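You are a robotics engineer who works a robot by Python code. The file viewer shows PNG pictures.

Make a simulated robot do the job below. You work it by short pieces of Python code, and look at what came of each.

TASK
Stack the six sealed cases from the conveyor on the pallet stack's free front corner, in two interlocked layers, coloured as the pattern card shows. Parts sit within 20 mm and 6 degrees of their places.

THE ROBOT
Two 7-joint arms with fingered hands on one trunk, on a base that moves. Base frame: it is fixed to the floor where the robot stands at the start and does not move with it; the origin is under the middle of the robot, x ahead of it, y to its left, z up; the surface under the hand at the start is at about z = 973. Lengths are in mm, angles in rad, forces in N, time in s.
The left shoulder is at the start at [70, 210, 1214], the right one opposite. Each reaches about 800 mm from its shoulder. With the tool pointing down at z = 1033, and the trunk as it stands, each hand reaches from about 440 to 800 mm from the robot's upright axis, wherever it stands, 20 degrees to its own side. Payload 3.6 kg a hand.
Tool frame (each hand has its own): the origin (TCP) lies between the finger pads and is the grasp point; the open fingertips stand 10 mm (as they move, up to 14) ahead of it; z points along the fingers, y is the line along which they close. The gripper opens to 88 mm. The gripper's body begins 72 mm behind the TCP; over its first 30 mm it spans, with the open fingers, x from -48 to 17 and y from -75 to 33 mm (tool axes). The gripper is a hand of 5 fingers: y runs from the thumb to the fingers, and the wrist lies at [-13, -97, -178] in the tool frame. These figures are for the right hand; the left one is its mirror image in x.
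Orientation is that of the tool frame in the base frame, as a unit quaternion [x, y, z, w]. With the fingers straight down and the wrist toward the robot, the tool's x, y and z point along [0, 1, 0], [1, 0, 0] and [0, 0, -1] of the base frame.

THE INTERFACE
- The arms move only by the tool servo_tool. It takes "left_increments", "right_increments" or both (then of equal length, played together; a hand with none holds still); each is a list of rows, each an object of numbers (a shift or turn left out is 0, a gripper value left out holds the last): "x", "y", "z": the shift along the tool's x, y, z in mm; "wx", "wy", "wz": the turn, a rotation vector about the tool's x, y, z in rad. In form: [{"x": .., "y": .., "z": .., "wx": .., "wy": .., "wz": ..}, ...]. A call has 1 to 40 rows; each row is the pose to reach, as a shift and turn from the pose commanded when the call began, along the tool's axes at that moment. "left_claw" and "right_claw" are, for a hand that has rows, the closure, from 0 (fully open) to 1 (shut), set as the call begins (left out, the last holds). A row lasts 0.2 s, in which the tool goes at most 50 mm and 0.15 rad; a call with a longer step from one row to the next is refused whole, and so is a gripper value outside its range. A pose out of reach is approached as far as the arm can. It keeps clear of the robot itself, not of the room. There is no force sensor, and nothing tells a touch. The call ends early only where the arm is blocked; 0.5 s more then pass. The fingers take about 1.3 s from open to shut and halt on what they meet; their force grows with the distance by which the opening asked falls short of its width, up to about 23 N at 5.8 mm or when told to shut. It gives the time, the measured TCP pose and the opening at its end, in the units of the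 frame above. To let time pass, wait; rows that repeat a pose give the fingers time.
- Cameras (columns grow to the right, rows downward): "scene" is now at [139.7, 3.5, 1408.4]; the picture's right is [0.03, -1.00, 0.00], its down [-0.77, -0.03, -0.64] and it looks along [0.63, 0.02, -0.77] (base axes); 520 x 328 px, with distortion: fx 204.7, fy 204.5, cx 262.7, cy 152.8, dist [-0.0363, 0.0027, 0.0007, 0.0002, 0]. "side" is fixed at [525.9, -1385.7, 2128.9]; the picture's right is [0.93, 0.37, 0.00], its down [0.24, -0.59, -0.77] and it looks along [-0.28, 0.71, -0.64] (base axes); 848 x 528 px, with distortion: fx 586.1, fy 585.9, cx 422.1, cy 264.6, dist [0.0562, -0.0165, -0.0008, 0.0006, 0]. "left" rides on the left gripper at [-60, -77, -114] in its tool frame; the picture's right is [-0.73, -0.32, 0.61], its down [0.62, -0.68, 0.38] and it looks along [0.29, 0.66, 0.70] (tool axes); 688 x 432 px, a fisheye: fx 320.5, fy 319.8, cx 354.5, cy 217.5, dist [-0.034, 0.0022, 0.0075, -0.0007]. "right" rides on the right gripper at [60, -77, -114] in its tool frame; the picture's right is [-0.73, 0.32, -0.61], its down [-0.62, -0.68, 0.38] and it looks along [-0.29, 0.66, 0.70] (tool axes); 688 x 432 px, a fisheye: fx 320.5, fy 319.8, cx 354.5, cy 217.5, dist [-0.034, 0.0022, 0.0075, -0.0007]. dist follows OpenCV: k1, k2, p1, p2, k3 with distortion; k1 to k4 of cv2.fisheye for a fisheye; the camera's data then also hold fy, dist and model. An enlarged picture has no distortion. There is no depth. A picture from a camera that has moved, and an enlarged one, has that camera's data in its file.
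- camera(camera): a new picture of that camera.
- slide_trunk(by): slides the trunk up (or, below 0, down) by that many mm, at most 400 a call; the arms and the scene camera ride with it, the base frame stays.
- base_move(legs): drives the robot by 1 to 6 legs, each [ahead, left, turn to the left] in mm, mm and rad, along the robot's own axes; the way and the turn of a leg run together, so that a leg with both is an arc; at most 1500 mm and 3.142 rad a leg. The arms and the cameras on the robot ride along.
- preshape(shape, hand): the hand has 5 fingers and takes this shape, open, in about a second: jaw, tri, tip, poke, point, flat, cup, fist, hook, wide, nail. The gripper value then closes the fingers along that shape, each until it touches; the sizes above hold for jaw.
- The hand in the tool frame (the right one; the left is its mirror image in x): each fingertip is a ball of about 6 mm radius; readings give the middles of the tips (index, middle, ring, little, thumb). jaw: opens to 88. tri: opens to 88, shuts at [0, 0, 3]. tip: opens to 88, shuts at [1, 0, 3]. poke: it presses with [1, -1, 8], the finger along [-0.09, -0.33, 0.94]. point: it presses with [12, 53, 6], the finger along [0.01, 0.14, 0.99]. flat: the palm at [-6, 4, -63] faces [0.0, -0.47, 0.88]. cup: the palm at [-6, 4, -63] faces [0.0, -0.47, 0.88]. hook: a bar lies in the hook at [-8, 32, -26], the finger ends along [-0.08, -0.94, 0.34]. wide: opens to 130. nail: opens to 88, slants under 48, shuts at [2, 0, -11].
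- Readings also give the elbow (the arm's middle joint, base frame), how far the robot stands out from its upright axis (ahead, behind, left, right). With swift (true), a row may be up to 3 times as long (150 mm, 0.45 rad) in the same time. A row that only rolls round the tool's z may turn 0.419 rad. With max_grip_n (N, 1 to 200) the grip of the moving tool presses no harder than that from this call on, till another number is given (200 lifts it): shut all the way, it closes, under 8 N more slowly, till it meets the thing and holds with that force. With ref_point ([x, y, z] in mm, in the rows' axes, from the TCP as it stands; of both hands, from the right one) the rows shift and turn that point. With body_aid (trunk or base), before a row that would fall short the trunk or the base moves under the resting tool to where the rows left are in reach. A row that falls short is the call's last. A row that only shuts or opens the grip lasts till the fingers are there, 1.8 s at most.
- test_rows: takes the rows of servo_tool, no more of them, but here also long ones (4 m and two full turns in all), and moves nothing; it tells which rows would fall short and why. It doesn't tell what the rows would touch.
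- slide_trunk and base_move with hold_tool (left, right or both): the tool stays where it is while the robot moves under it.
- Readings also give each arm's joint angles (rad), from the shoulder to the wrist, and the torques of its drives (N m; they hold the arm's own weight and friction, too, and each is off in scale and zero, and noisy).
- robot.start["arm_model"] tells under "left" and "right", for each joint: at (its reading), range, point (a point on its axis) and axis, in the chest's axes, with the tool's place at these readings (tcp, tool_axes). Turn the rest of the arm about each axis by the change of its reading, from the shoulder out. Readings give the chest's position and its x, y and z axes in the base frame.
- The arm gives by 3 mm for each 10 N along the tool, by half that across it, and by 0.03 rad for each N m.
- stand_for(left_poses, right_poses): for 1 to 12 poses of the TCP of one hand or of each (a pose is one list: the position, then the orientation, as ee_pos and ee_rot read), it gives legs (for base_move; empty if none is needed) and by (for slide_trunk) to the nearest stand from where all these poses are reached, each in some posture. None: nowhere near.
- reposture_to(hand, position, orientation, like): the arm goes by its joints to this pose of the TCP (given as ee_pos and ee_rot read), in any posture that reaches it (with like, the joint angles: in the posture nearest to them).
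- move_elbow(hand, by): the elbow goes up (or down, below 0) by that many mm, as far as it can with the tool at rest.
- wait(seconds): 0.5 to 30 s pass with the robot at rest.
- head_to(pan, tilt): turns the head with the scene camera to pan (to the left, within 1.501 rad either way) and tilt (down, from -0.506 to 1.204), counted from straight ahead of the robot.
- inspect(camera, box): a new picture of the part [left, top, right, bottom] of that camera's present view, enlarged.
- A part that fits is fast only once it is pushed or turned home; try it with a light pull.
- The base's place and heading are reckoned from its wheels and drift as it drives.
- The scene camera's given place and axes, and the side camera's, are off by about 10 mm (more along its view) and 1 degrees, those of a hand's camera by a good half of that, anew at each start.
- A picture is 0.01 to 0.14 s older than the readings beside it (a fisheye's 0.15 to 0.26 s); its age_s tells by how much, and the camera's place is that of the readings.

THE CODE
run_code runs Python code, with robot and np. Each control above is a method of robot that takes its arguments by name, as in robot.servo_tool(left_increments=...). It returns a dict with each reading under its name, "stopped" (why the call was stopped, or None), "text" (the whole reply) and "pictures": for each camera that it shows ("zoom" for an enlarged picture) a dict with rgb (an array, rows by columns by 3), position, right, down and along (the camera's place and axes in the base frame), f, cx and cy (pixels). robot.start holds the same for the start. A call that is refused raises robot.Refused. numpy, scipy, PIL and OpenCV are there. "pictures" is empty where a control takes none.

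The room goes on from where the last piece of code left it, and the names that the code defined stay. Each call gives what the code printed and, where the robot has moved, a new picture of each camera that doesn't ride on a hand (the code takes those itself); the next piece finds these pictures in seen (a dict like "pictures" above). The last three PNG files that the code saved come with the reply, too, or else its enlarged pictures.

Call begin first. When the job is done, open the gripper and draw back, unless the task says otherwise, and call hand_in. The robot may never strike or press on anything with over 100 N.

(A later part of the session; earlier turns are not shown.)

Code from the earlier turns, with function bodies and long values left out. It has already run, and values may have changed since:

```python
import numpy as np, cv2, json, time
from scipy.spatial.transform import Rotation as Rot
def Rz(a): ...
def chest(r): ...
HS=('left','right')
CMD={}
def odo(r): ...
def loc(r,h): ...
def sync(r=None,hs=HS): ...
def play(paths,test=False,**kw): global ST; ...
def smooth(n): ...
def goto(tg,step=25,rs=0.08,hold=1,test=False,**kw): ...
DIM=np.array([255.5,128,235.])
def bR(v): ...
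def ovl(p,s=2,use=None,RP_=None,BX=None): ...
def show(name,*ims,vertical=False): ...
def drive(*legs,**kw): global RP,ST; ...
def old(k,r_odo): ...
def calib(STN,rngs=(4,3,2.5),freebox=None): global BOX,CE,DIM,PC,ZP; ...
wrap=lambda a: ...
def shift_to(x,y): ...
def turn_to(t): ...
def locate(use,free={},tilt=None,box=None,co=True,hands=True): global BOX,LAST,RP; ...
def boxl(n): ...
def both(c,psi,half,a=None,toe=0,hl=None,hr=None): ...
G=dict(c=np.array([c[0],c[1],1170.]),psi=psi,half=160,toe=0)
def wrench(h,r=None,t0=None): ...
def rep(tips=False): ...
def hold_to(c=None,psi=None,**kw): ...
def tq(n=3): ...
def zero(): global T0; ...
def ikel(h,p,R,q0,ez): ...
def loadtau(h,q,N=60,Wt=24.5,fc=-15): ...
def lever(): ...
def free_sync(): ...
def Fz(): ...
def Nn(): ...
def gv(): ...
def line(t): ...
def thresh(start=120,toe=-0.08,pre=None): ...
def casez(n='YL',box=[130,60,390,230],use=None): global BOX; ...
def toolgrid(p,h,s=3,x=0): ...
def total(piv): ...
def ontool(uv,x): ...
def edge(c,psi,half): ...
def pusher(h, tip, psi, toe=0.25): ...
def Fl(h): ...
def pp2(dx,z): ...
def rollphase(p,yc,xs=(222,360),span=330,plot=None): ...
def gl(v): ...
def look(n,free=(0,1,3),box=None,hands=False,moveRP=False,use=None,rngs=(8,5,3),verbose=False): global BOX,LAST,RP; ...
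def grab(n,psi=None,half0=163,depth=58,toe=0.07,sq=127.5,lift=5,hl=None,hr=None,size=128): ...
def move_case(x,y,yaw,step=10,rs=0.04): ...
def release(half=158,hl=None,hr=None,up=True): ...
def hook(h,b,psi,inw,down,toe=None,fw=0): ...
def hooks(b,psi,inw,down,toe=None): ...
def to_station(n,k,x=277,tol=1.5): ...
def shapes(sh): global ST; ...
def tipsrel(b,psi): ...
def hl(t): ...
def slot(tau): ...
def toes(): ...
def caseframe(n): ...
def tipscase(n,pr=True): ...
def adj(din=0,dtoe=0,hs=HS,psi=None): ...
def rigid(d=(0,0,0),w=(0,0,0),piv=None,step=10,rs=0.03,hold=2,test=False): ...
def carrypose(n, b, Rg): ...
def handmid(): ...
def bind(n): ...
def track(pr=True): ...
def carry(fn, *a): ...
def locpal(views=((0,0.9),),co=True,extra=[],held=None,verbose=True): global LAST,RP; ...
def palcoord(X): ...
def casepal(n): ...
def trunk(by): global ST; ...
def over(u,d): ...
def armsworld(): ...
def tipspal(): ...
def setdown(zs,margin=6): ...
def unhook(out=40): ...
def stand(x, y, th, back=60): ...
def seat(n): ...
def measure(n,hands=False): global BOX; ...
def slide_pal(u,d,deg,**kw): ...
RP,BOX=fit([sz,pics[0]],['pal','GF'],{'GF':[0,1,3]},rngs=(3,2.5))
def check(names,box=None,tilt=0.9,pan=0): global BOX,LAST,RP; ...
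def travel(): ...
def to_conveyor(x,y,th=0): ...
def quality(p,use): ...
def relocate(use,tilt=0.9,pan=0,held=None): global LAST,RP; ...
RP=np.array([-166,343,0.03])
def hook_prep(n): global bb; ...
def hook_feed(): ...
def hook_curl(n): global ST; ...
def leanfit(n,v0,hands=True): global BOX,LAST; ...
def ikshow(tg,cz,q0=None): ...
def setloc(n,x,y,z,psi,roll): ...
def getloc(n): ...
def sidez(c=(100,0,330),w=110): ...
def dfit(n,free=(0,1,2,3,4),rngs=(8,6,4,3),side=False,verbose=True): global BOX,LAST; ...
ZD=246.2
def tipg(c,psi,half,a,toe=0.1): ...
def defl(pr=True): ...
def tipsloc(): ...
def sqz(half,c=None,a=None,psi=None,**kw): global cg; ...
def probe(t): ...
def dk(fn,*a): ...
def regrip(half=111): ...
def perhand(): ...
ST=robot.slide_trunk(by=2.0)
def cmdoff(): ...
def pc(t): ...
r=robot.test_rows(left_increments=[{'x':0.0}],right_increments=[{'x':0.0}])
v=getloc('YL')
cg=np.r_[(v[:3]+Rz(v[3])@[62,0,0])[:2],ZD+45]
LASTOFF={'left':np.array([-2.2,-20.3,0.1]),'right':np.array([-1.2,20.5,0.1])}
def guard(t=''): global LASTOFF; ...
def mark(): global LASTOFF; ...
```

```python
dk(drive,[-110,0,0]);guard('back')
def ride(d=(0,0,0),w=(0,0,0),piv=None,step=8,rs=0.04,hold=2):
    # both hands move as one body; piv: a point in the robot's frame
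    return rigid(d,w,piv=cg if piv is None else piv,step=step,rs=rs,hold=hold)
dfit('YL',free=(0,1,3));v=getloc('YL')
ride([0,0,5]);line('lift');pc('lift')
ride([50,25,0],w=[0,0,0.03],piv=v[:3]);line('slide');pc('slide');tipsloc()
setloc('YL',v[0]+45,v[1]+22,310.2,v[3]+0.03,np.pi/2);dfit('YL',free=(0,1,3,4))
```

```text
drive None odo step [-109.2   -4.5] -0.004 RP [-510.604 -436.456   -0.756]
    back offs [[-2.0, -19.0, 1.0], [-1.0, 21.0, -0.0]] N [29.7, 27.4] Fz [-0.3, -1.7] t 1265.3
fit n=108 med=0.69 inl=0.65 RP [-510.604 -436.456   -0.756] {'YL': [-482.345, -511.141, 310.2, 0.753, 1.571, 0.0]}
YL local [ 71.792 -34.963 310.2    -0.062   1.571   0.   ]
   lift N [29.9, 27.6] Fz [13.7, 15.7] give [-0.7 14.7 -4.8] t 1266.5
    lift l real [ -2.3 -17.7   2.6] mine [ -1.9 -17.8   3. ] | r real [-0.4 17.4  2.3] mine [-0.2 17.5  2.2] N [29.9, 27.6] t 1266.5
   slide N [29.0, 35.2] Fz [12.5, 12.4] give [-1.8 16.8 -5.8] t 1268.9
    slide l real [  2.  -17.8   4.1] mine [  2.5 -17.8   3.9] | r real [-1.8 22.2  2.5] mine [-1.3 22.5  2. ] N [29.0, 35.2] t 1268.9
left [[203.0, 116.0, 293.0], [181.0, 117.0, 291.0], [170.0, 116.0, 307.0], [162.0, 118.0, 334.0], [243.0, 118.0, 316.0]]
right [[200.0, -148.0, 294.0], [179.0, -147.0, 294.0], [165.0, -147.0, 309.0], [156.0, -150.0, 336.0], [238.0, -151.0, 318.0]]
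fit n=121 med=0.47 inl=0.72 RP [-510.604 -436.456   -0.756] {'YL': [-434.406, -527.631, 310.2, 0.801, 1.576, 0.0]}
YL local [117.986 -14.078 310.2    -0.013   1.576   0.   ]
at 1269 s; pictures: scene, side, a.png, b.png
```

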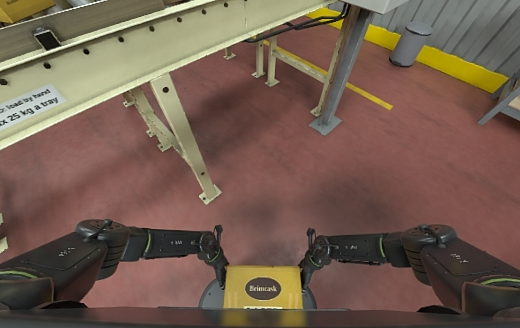

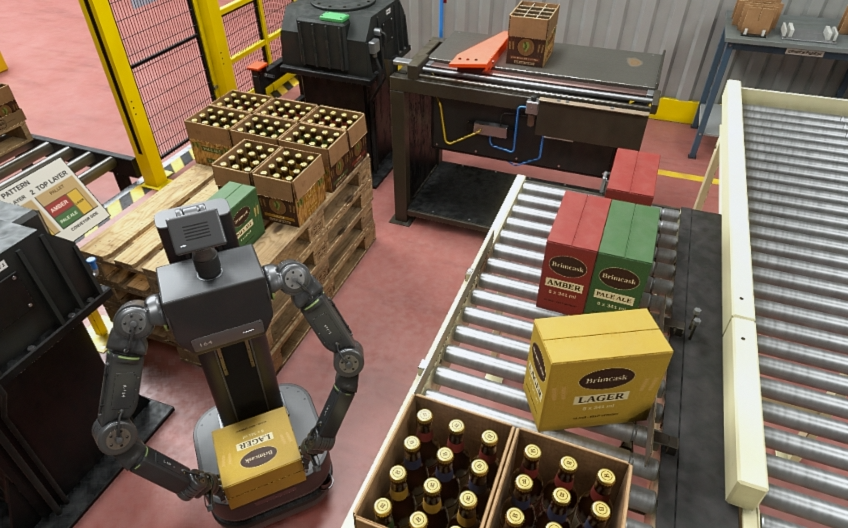

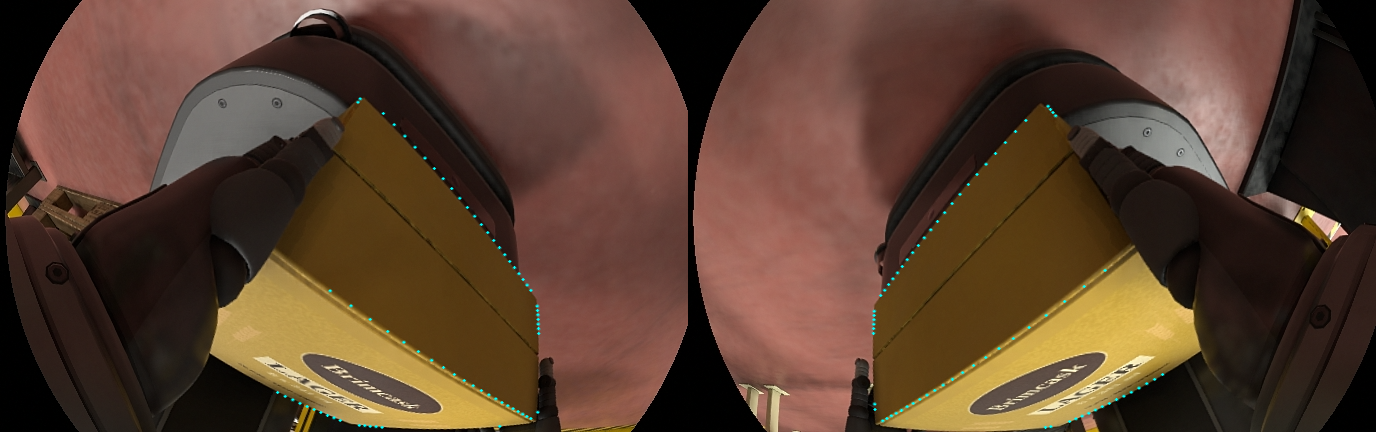

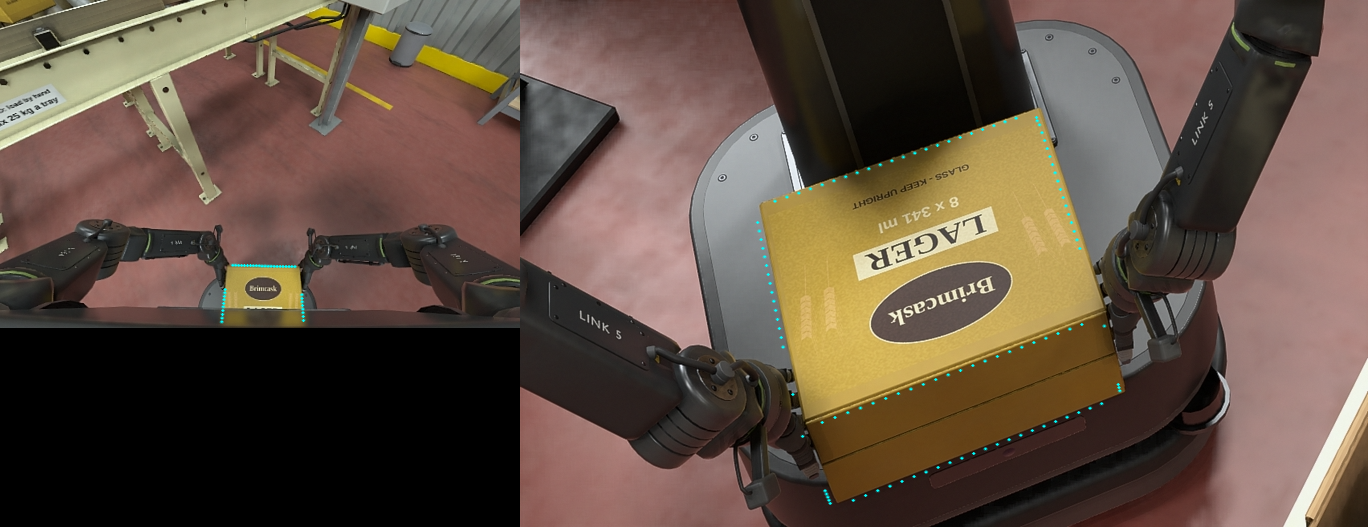

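```python
ride([0,0,-5]);v=getloc('YL');G['psi']=v[3]
cg=np.r_[(v[:3]+Rz(v[3])@[62,0,0])[:2],ZD+45];sqz(150,step=8)
cg=np.r_[(v[:3]+Rz(v[3])@[78,0,0])[:2],ZD+42];sqz(150,step=8);sync();sqz(150);zero();sqz(110,hold=3);line('grip')
ride([0,0,4]);ride([175-v[0]+3,-v[1]+2,0],w=[0,0,-v[3]],piv=v[:3]);line('slide');tipsloc()
setloc('YL',175,0,310.2,0,np.pi/2);dfit('YL',free=(0,1,3,4))
v=getloc('YL');xp=v[0]-DIM[2]/2
def tiltpath(th0,th1,dx,k,piv,dz=0):
    paths={h:[] for h in HS}
    for t in list(smooth(k))+[1,1]:
        Rr=Rot.from_rotvec([0,-(th1-th0)*t,0]).as_matrix()
        for h in HS: p,R=CMD[h];paths[h].append((piv+[dx*t,0,dz*t]+Rr@(p-piv),Rr@R))
    return paths
print(play(tiltpath(0,np.pi/2,185-xp,30,np.array([xp,0,ZD])),test=True)['text'][:900])
```

```text
grip N [25.0, 25.0] Fz [-0.1, 4.9] give [-0.2 12.5 -1.6] t 1279.5
   slide N [31.8, 33.6] Fz [15.5, 10.2] give [-1.8 17.3 -4.9] t 1283.3
left [[276.0, 133.0, 290.0], [255.0, 134.0, 290.0], [242.0, 133.0, 306.0], [234.0, 133.0, 333.0], [313.0, 135.0, 316.0]]
right [[278.0, -131.0, 290.0], [256.0, -132.0, 289.0], [243.0, -132.0, 303.0], [235.0, -131.0, 331.0], [316.0, -134.0, 315.0]]
fit n=127 med=0.43 inl=0.86 RP [-510.604 -436.456   -0.756] {'YL': [-383.006, -556.019, 310.2, 0.833, 1.582, 0.0]}
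YL local [174.861   0.522 310.2     0.018   1.582   0.   ]
every row is in reach
left fingertips at the last pose, as now bent (base frame): [[-335.0, -435.0, 466.0], [-335.0, -436.0, 445.0], [-346.0, -427.0, 432.0], [-368.0, -409.0, 424.0], [-352.0, -416.0, 504.0]]
right fingertips at the last pose, as now bent (base frame): [[-473.0, -609.0, 466.0], [-472.0, -609.0, 444.0], [-485.0, -600.0, 432.0], [-507.0, -584.0, 423.0], [-496.0, -597.0, 504.0]]
at 1283 s; pictures: scene, side, a.png, b.png
```

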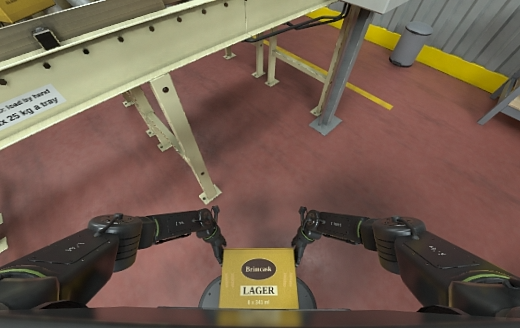

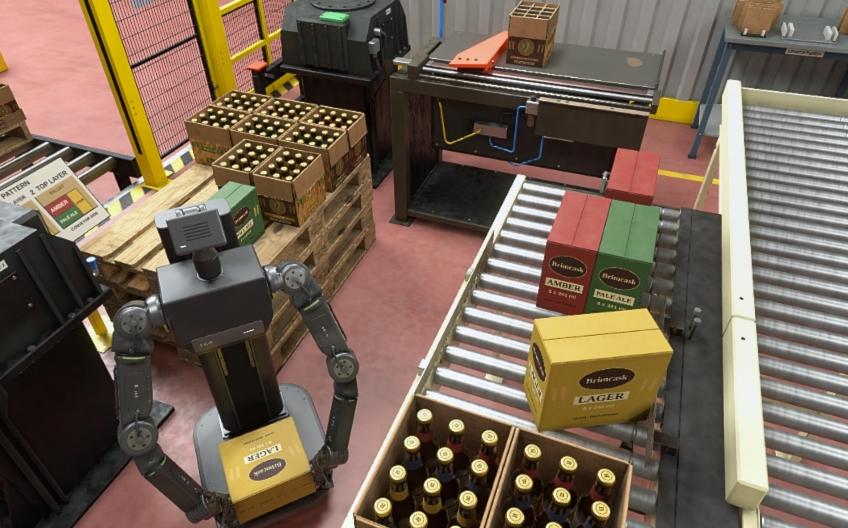

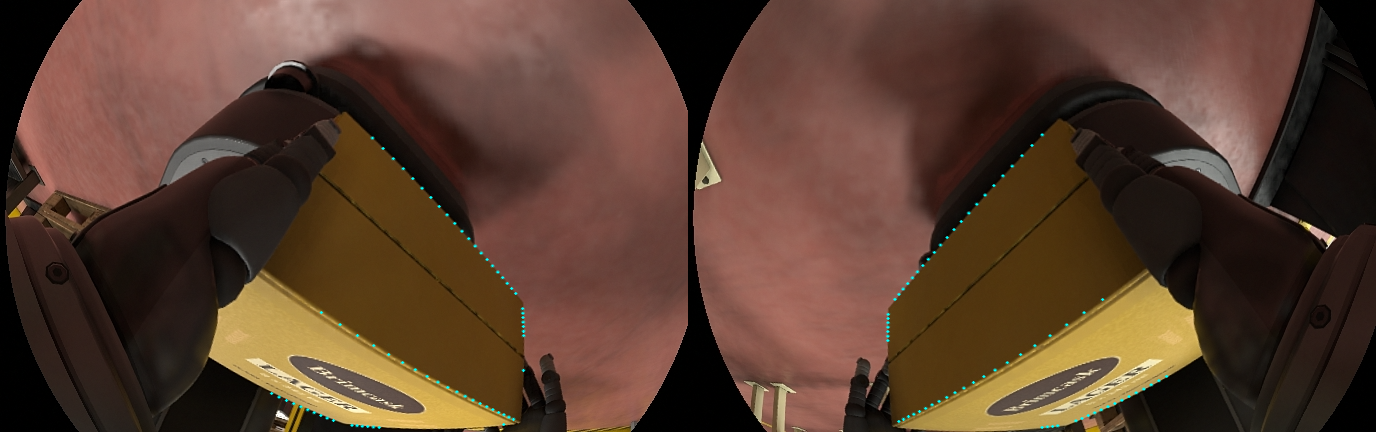

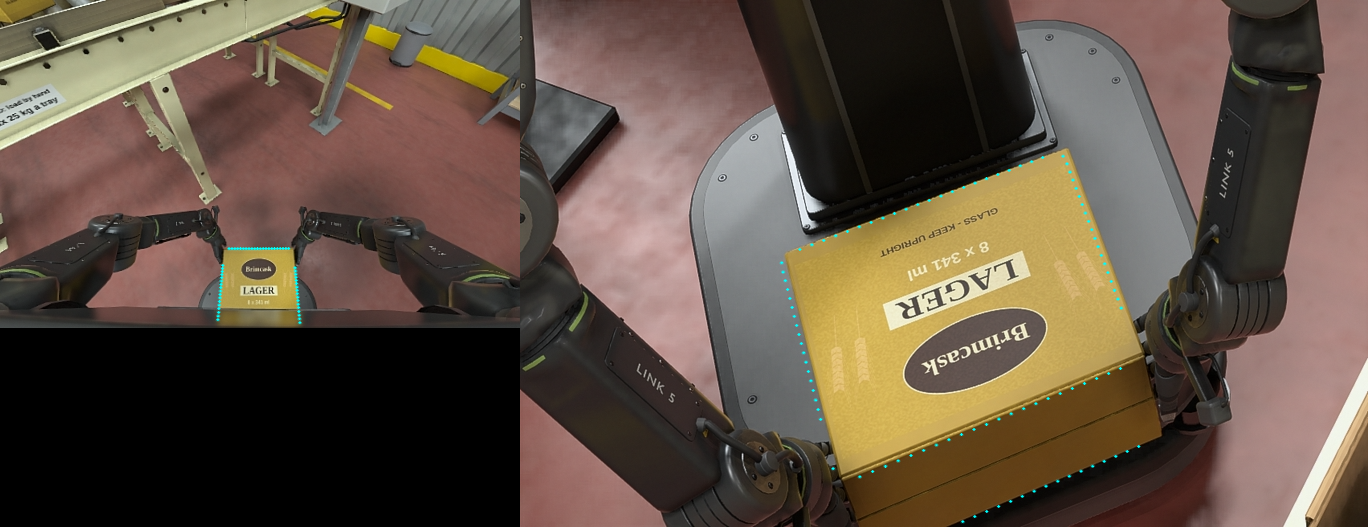

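```python
def tiltfit(xp,th):
    global XP,TH
    v=getloc('YL');r=np.pi/2-th
    setloc('YL',xp+DIM[2]/2*np.sin(r)-DIM[1]/2*np.cos(r),v[1],ZD+DIM[2]/2*np.cos(r)+DIM[1]/2*np.sin(r),v[3],r)
    for i,rg in enumerate(((12,8,6),(6,4),(4,3))):
        dfit('YL',free=(0,1,3,4),rngs=rg,verbose=False);r=BOX['YL'][4];BOX['YL'][2]=ZD+DIM[2]/2*abs(np.cos(r))+DIM[1]/2*abs(np.sin(r))
    v=getloc('YL');XP=v[0]-DIM[2]/2*np.sin(r)+DIM[1]/2*np.cos(r);TH=np.pi/2-r
    print('pivot x %.1f tilt %.1f deg'%(XP,np.degrees(TH)),'quality',[round(quality(p,['YL']),2) for p in LAST[:3]])
    Rb=Rz(-RP[2])@bR(BOX['YL'])
    for h in HS:
        p,R=loc(ST,h);t=(np.array(ST[h+'_fingertips'])@R.T+p-v[:3])@Rb;print(h,'tips on the end face (across, up)',t[:4,1:].round().tolist())
def tilt(dth,dx=0,dz=0):
    k=int(np.clip(max(abs(dth)/0.03,abs(dx)/6),3,36));pa=tiltpath(0,dth,dx,k,np.array([XP,0,ZD]),dz)
    tr=play(pa,test=True);assert tr['text'].startswith('every'),tr['text'][:300]
    play(pa);line('tilt');tiltfit(XP+dx,TH+dth)
tiltfit(58,0)
tilt(0.18,0,2)
```

```text
YL local [174.755   0.315 310.106   0.017   1.58    0.   ]
YL local [175.329   0.54  311.159   0.018   1.582   0.   ]
YL local [175.435   0.667 311.446   0.018   1.583   0.   ]
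pivot x 57.6 tilt -0.7 deg quality [1.0, 0.49, 1.0]
left tips on the end face (across, up) [[-20.0, 103.0], [-20.0, 82.0], [-5.0, 69.0], [22.0, 61.0]]
right tips on the end face (across, up) [[-20.0, 100.0], [-21.0, 78.0], [-7.0, 65.0], [20.0, 57.0]]
   tilt N [31.2, 32.3] Fz [22.3, 16.6] give [ 2.3 17.3 -5.8] t 1285.5
YL local [167.375   1.066 328.779   0.01    1.399   0.   ]
YL local [167.483   1.23  329.193   0.012   1.399   0.   ]
YL local [167.405   1.288 329.14    0.013   1.399   0.   ]
pivot x 63.0 tilt 9.9 deg quality [0.98, 0.6, 1.0]
left tips on the end face (across, up) [[-16.0, 103.0], [-16.0, 81.0], [-1.0, 67.0], [24.0, 59.0]]
right tips on the end face (across, up) [[-16.0, 100.0], [-18.0, 78.0], [-3.0, 65.0], [24.0, 56.0]]
at 1285 s; pictures: scene, side, a.png, b.png
```

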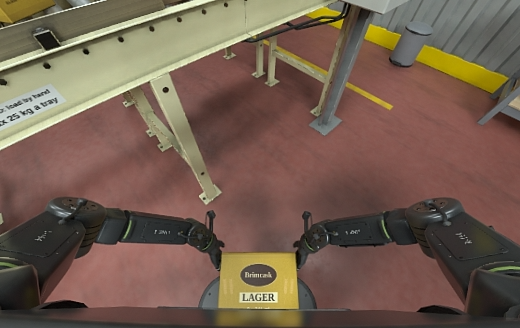

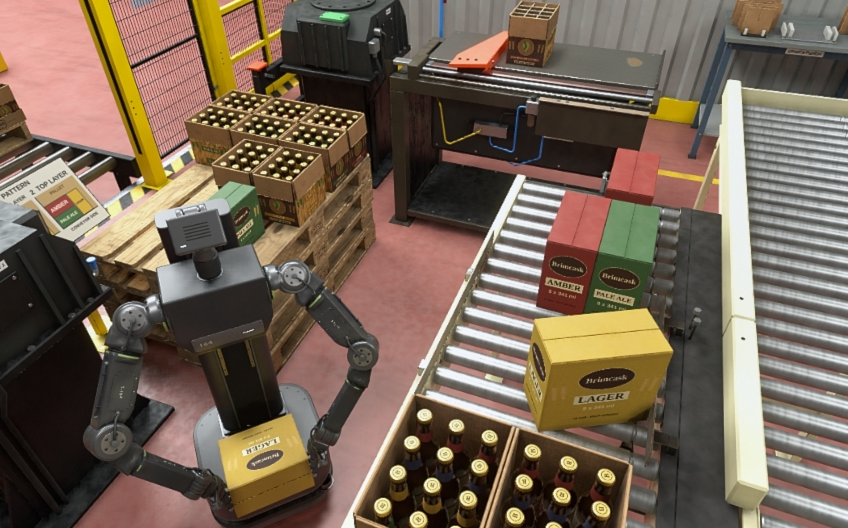

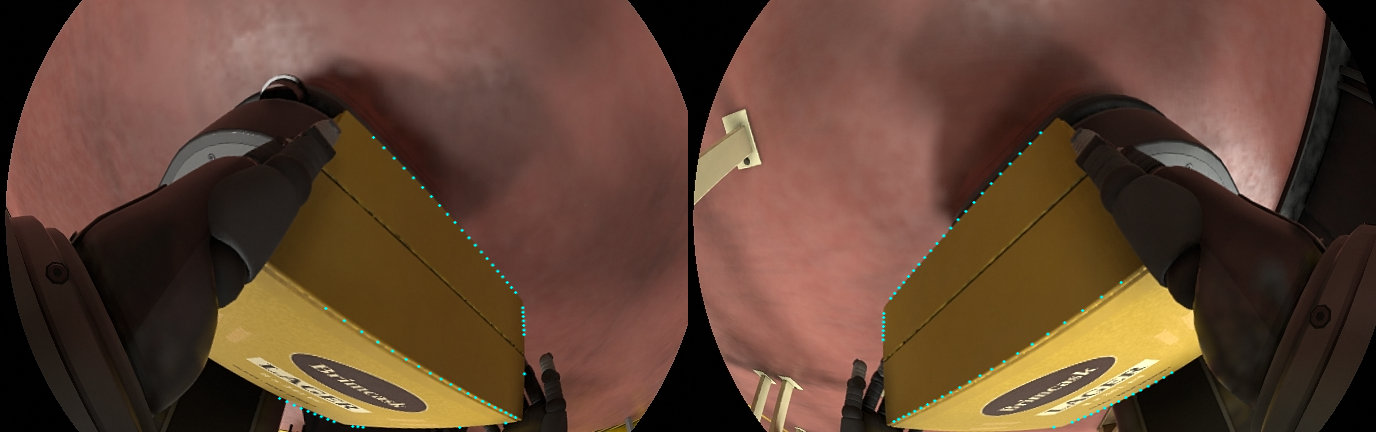

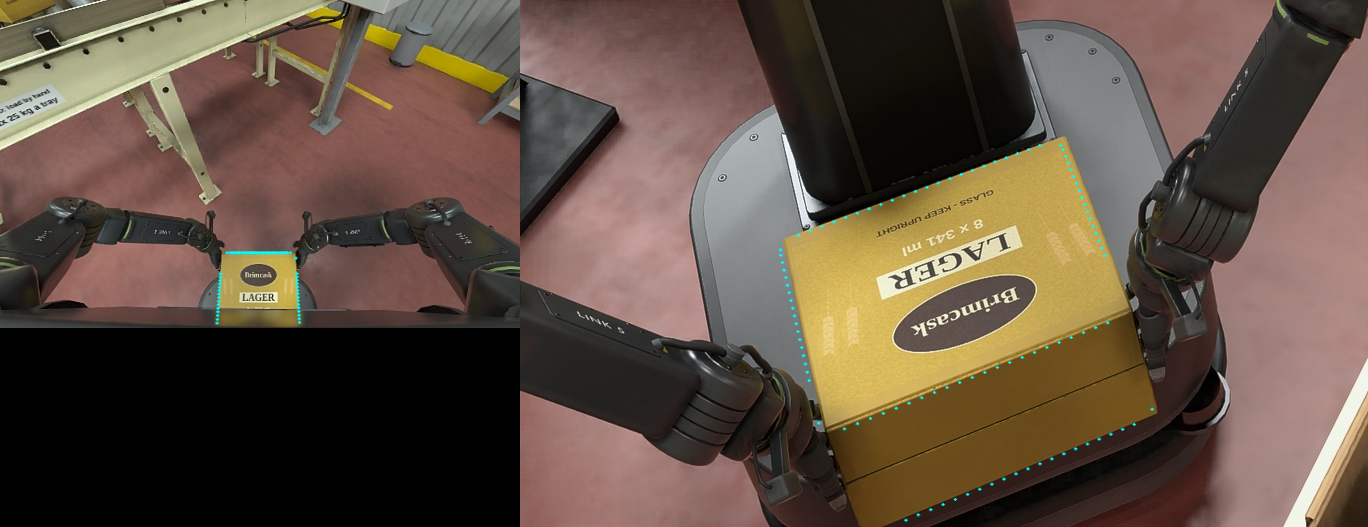

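```python
tilt(0.28,10,0)
if not ST['stopped'] and TH>0.35: tilt(0.26,30,0)
if not ST['stopped'] and TH>0.6: tilt(0.24,40,0)
```

```text
tilt N [25.6, 26.1] Fz [23.3, 17.4] give [ 2.3 15.8 -2.7] t 1288.3
YL local [148.622   1.101 354.832   0.008   1.125   0.   ]
YL local [148.475   1.451 354.334   0.011   1.122   0.   ]
YL local [148.301   1.551 354.554   0.013   1.123   0.   ]
pivot x 70.4 tilt 25.7 deg quality [0.9, 0.46, 1.0]
left tips on the end face (across, up) [[-14.0, 103.0], [-15.0, 82.0], [1.0, 69.0], [27.0, 59.0]]
right tips on the end face (across, up) [[-13.0, 101.0], [-15.0, 80.0], [1.0, 67.0], [27.0, 58.0]]
   tilt N [35.4, 30.7] Fz [34.8, 29.3] give [ 0.1 15.6 -4.6] t 1291.0
YL local [143.58    1.477 370.897   0.003   0.911   0.   ]
YL local [143.935   1.79  368.492   0.006   0.903   0.   ]
YL local [143.982   1.725 368.867   0.008   0.903   0.   ]
pivot x 91.6 tilt 38.3 deg quality [0.8, 0.73, 0.79]
left tips on the end face (across, up) [[-10.0, 102.0], [-12.0, 81.0], [2.0, 67.0], [29.0, 56.0]]
right tips on the end face (across, up) [[-10.0, 102.0], [-11.0, 82.0], [3.0, 68.0], [29.0, 59.0]]
   tilt N [88.1, 88.8] Fz [63.7, 58.6] give [-2.2 16.3 -4.3] t 1293.8
YL local [142.94    2.167 377.829   0.01    0.725   0.   ]
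YL local [143.469   1.854 376.211   0.007   0.723   0.   ]
YL local [143.51    2.112 376.288   0.006   0.723   0.   ]
pivot x 113.9 tilt 48.6 deg quality [0.84, 0.97, 0.74]
left tips on the end face (across, up) [[-8.0, 108.0], [-11.0, 87.0], [3.0, 72.0], [30.0, 62.0]]
right tips on the end face (across, up) [[-7.0, 105.0], [-10.0, 84.0], [4.0, 69.0], [30.0, 59.0]]
at 1294 s; pictures: scene, side, a.png, b.png
```

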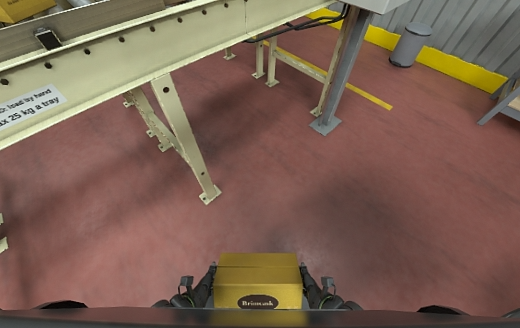

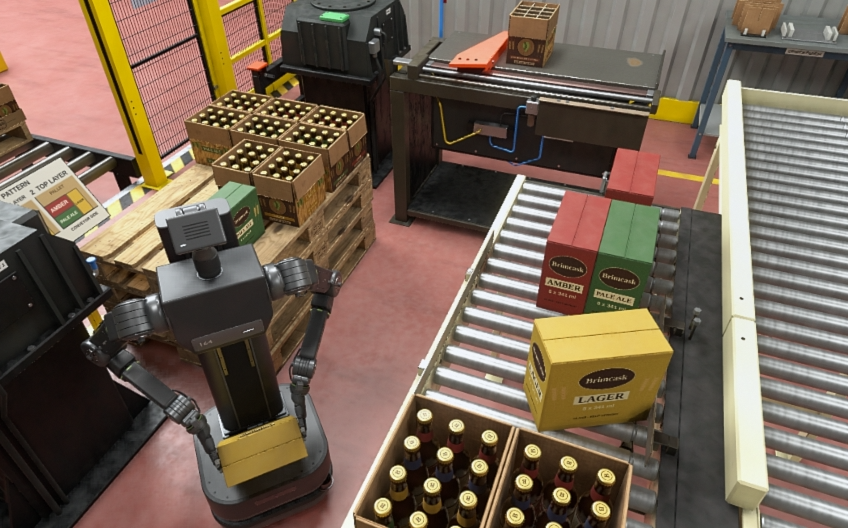

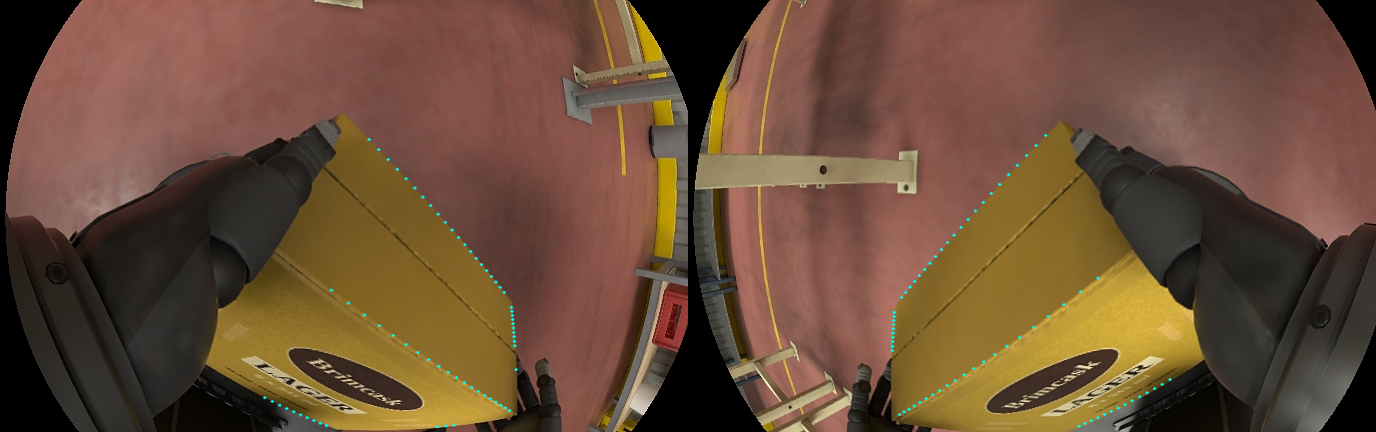

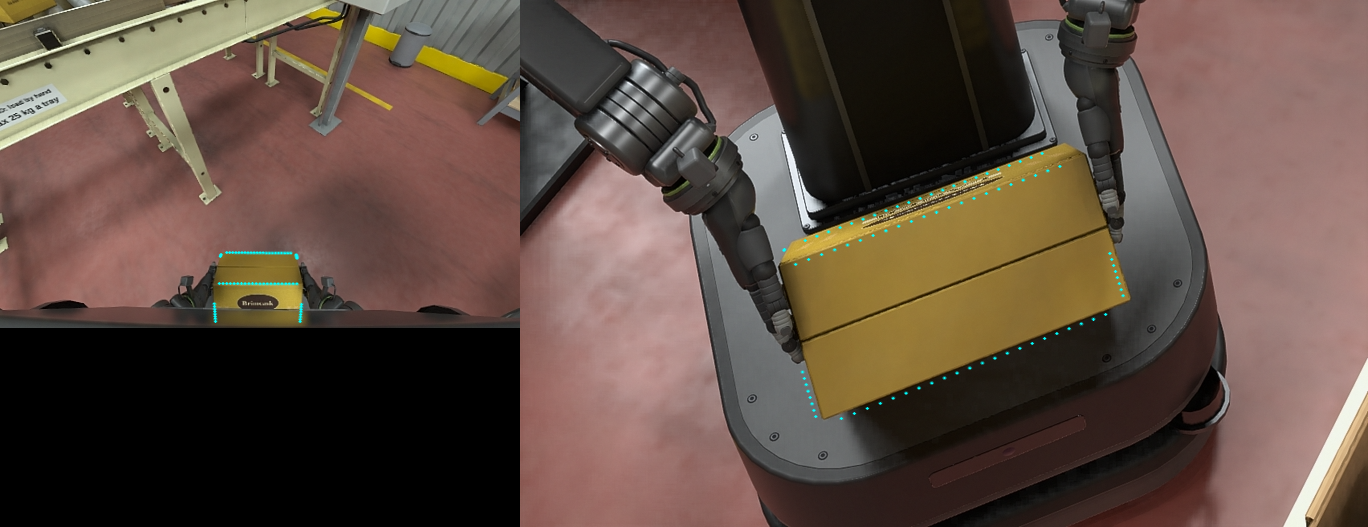

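```python
def swing(th1,up0=209.,up1=209.,ac=56.,dx=0,dz=0):
    P=lambda th,up:np.array([up*np.cos(th)-ac*np.sin(th),0,up*np.sin(th)+ac*np.cos(th)])
    k=int(np.clip(max(abs(th1-TH)/0.03,abs(up1-up0)/4),3,36));pa={h:[] for h in HS}
    for t in list(smooth(k))+[1,1]:
        d=P(TH+(th1-TH)*t,up0+(up1-up0)*t)-P(TH,up0)+np.array([dx,0,dz])*t
        for h in HS: pa[h].append((CMD[h][0]+d,CMD[h][1]))
    tr=play(pa,test=True);assert tr['text'].startswith('every'),tr['text'][:300]
    play(pa);pc('swing');tiltfit(XP,th1)
swing(np.radians(61),dz=-2)
swing(TH,209,194)
```

```text
swing l real [  1.5 -20.2  -1.1] mine [  1.3 -19.7  -2.4] | r real [ 3.1 20.2 -0.9] mine [ 2.6 21.2 -1.2] N [31.6, 31.5] t 1296.4
YL local [118.843   2.89  379.598   0.005   0.463   0.   ]
YL local [118.836   2.86  379.511   0.005   0.463   0.   ]
YL local [118.861   2.6   379.509   0.006   0.462   0.   ]
pivot x 123.9 tilt 63.6 deg quality [0.89, 0.71, 0.94]
left tips on the end face (across, up) [[-14.0, 108.0], [-12.0, 87.0], [6.0, 75.0], [32.0, 71.0]]
right tips on the end face (across, up) [[-12.0, 106.0], [-9.0, 86.0], [8.0, 73.0], [35.0, 70.0]]
    swing l real [ -0.2 -21.2  -4.4] mine [  0.4 -20.4  -5. ] | r real [ 1.3 22.4 -4.2] mine [ 1.9 22.3 -4.5] N [28.0, 28.7] t 1298.2
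YL local [117.741   1.486 379.504   0.008   0.418   0.   ]
YL local [115.692   4.957 379.155   0.      0.437   0.   ]
YL local [114.091   6.279 379.339   0.005   0.433   0.   ]
pivot x 123.0 tilt 65.2 deg quality [0.59, 0.83, 0.48]
left tips on the end face (across, up) [[-21.0, 98.0], [-17.0, 76.0], [-0.0, 65.0], [26.0, 62.0]]
right tips on the end face (across, up) [[-19.0, 95.0], [-15.0, 75.0], [2.0, 64.0], [30.0, 61.0]]
at 1305 s; pictures: scene, side, a.png, b.png
```

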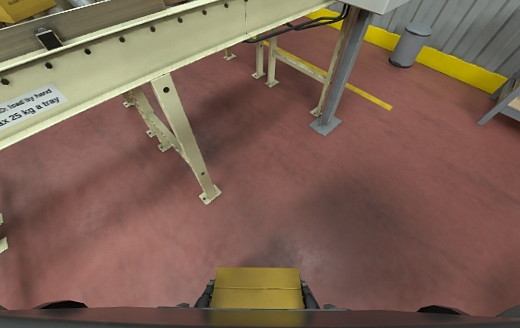

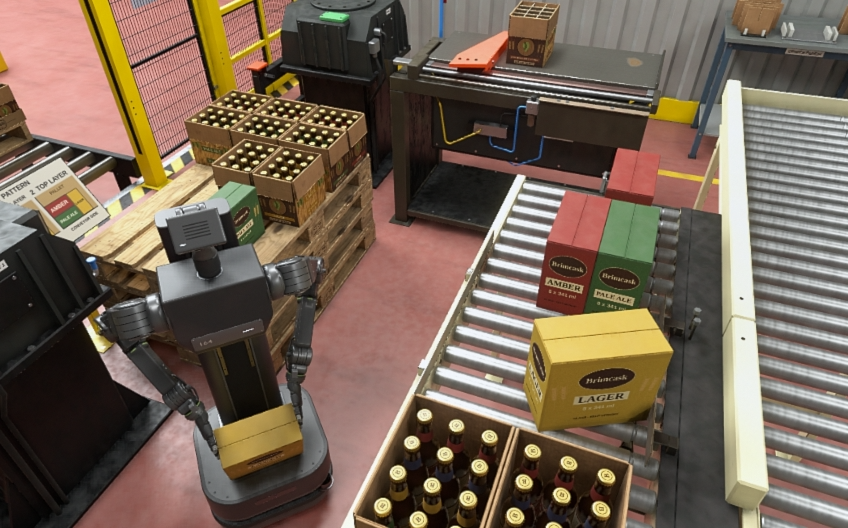

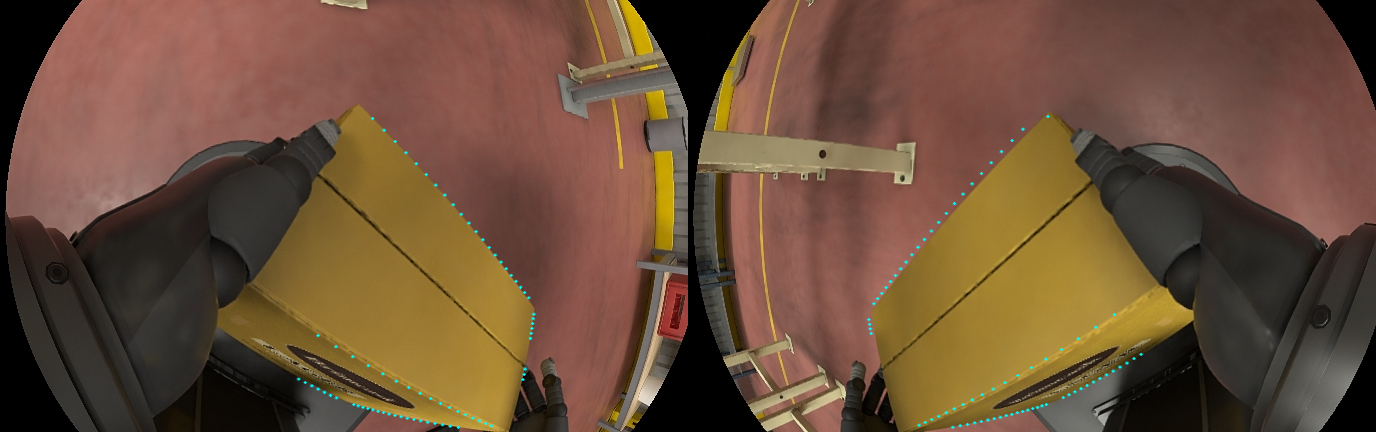

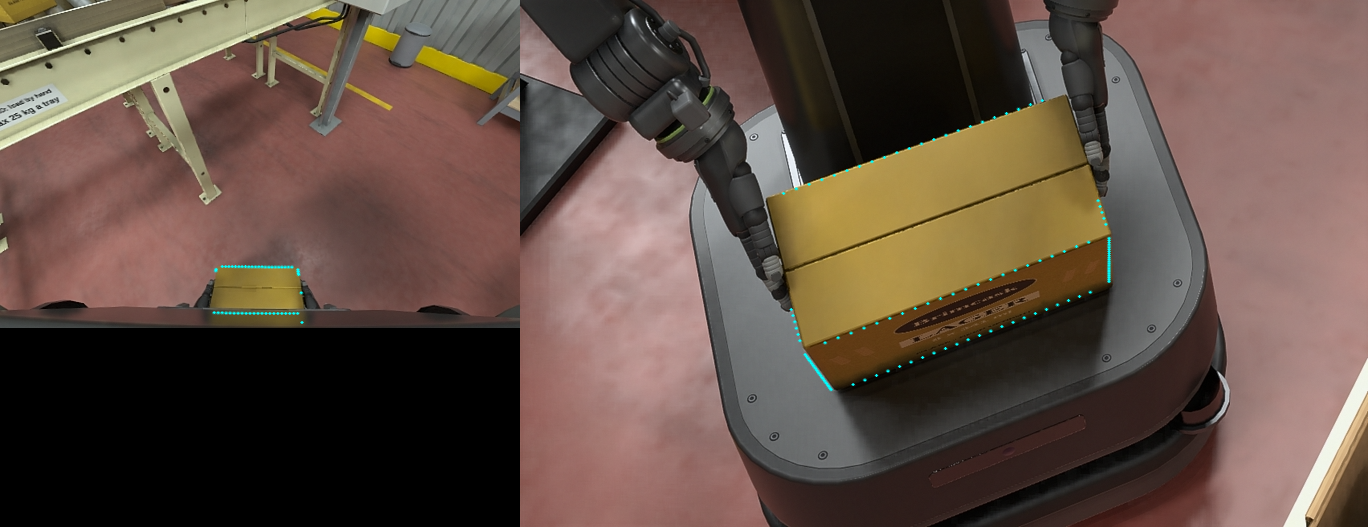

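```python
swing(np.radians(79),198,198,ac=48,dx=2,dz=2)
armsworld()
if not ST['stopped']: swing(np.radians(90),198,198,ac=48,dx=2,dz=1);armsworld()
```

```text
swing l real [  7.2 -20.5  -0.7] mine [  6.3 -19.7  -1.8] | r real [ 6.3 19.1 -1.6] mine [ 6.2 18.7 -2.4] N [33.7, 31.3] t 1310.1
YL local [ 73.394   4.582 373.34   -0.011   0.22    0.   ]
YL local [ 69.507   1.447 374.418  -0.01    0.209   0.   ]
YL local [ 70.098   0.209 374.011  -0.009   0.203   0.   ]
pivot x 109.1 tilt 78.4 deg quality [0.13, 0.68, 0.95]
left tips on the end face (across, up) [[-29.0, 95.0], [-24.0, 76.0], [-2.0, 69.0], [24.0, 73.0]]
right tips on the end face (across, up) [[-33.0, 97.0], [-25.0, 77.0], [-6.0, 71.0], [22.0, 75.0]]
left elbow [-440.  -87.  861.] wrist [-390. -284.  650.]
right elbow [-853. -525.  861.] wrist [-654. -565.  650.]
    swing l real [ -3.  -21.4  -6. ] mine [ -2.8 -20.4  -6.8] | r real [-3.3 20.2 -6.8] mine [-3.  20.6 -7.6] N [33.4, 31.9] t 1315.3
YL local [ 45.919  10.909 363.297   0.      0.031   0.   ]
YL local [ 45.956   2.797 365.212  -0.      0.031   0.   ]
YL local [ 45.94    2.65  365.218  -0.001   0.03    0.   ]
pivot x 106.3 tilt 88.3 deg quality [1.0, 0.05, 0.0]
left tips on the end face (across, up) [[-44.0, 101.0], [-36.0, 83.0], [-14.0, 78.0], [17.0, 84.0]]
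right tips on the end face (across, up) [[-45.0, 100.0], [-37.0, 84.0], [-14.0, 79.0], [16.0, 84.0]]
left elbow [-437.  -79.  874.] wrist [-416. -258.  644.]
right elbow [-861. -530.  873.] wrist [-680. -540.  643.]
at 1315 s; pictures: scene, side, a.png, b.png
```

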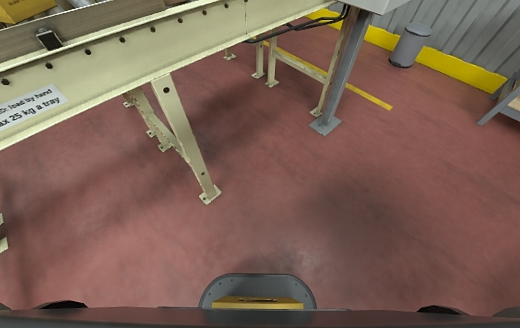

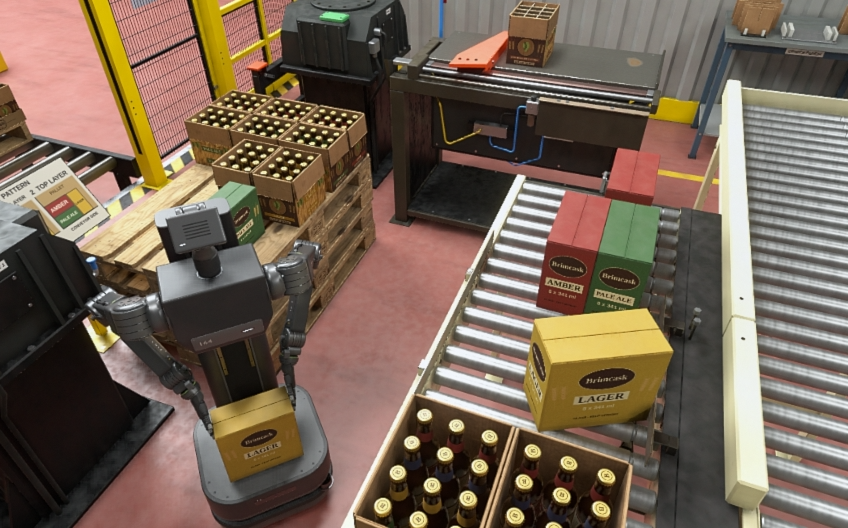

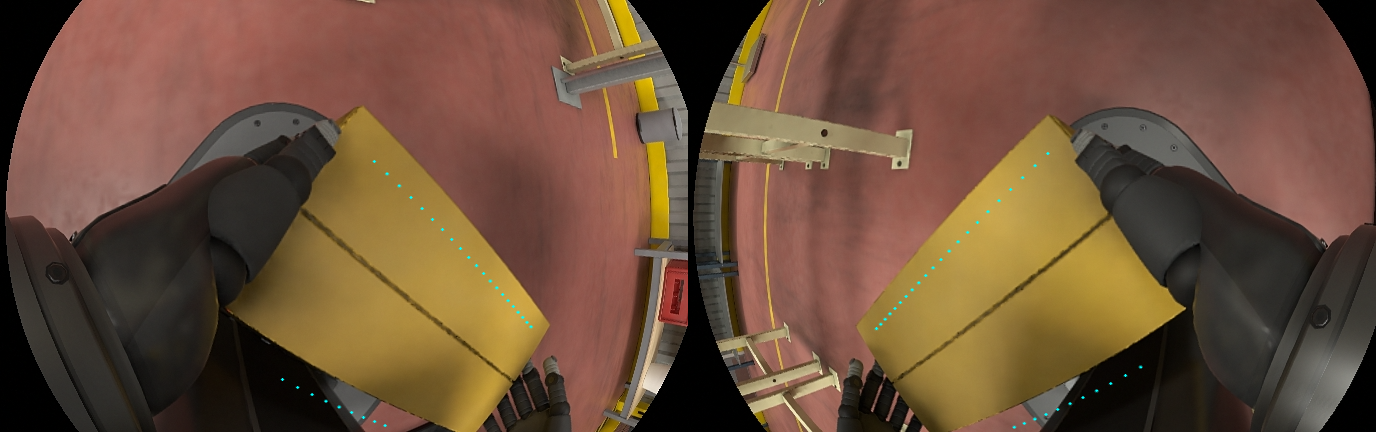

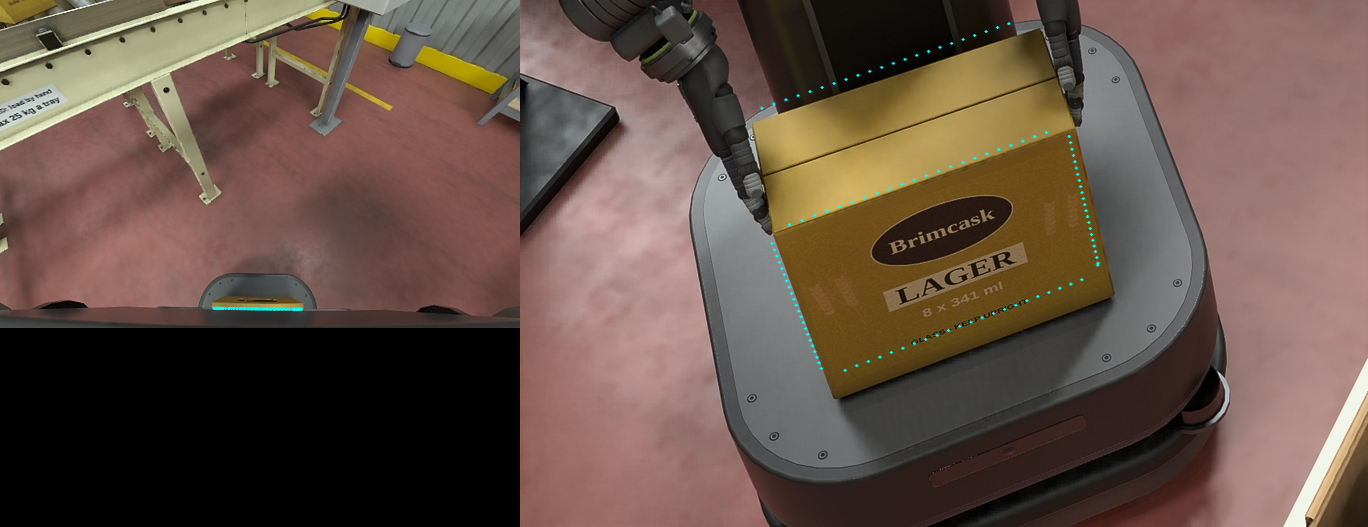

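```python
for r0 in (0.0,-0.06,0.06):
    setloc('YL',66,2,ZD+117.1+64*abs(r0),0,r0);dfit('YL',free=(0,1,3,4),rngs=(14,10,6,4),side=True);print([round(quality(p,['YL']),2) for p in LAST])
setloc('YL',66,2,ZD+117.1,0,0);dfit('YL',free=(0,1,2,3,4),rngs=(14,10,6,4),side=True);tipsloc();pc('now')
```

```text
fit n=144 med=1.20 inl=0.42 RP [-510.604 -436.456   -0.756] {'YL': [-456.015, -476.541, 363.3, 0.804, -0.034, 0.0]}
YL local [ 67.218   8.276 363.3    -0.011  -0.034   0.   ]
[0.52, 0.3, 0.19, 0.44]
fit n=164 med=0.75 inl=0.63 RP [-510.604 -436.456   -0.756] {'YL': [-454.435, -478.058, 367.14, 0.802, -0.043, 0.0]}
YL local [ 69.408   8.256 367.14   -0.013  -0.043   0.   ]
[0.48, 0.85, 0.54, 0.56]
fit n=164 med=0.71 inl=0.63 RP [-510.604 -436.456   -0.756] {'YL': [-454.451, -478.07, 367.14, 0.802, -0.043, 0.0]}
YL local [ 69.404   8.236 367.14   -0.013  -0.043   0.   ]
[0.47, 0.85, 0.58, 0.55]
fit n=184 med=0.50 inl=0.82 RP [-510.604 -436.456   -0.756] {'YL': [-453.999, -478.766, 370.301, 0.806, -0.066, 0.0]}
YL local [ 70.211   8.04  370.301  -0.009  -0.066   0.   ]
left [[93.0, 133.0, 465.0], [84.0, 134.0, 447.0], [62.0, 134.0, 443.0], [32.0, 136.0, 450.0], [90.0, 134.0, 508.0]]
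right [[94.0, -130.0, 464.0], [85.0, -129.0, 448.0], [62.0, -130.0, 444.0], [32.0, -131.0, 449.0], [91.0, -132.0, 510.0]]
    now l real [ -3.  -21.4  -6. ] mine [ -2.8 -20.4  -6.8] | r real [-3.3 20.2 -6.8] mine [-3.  20.6 -7.6] N [33.4, 31.9] t 1315.3
at 1315 s; pictures: scene, side, a.png, b.png
```

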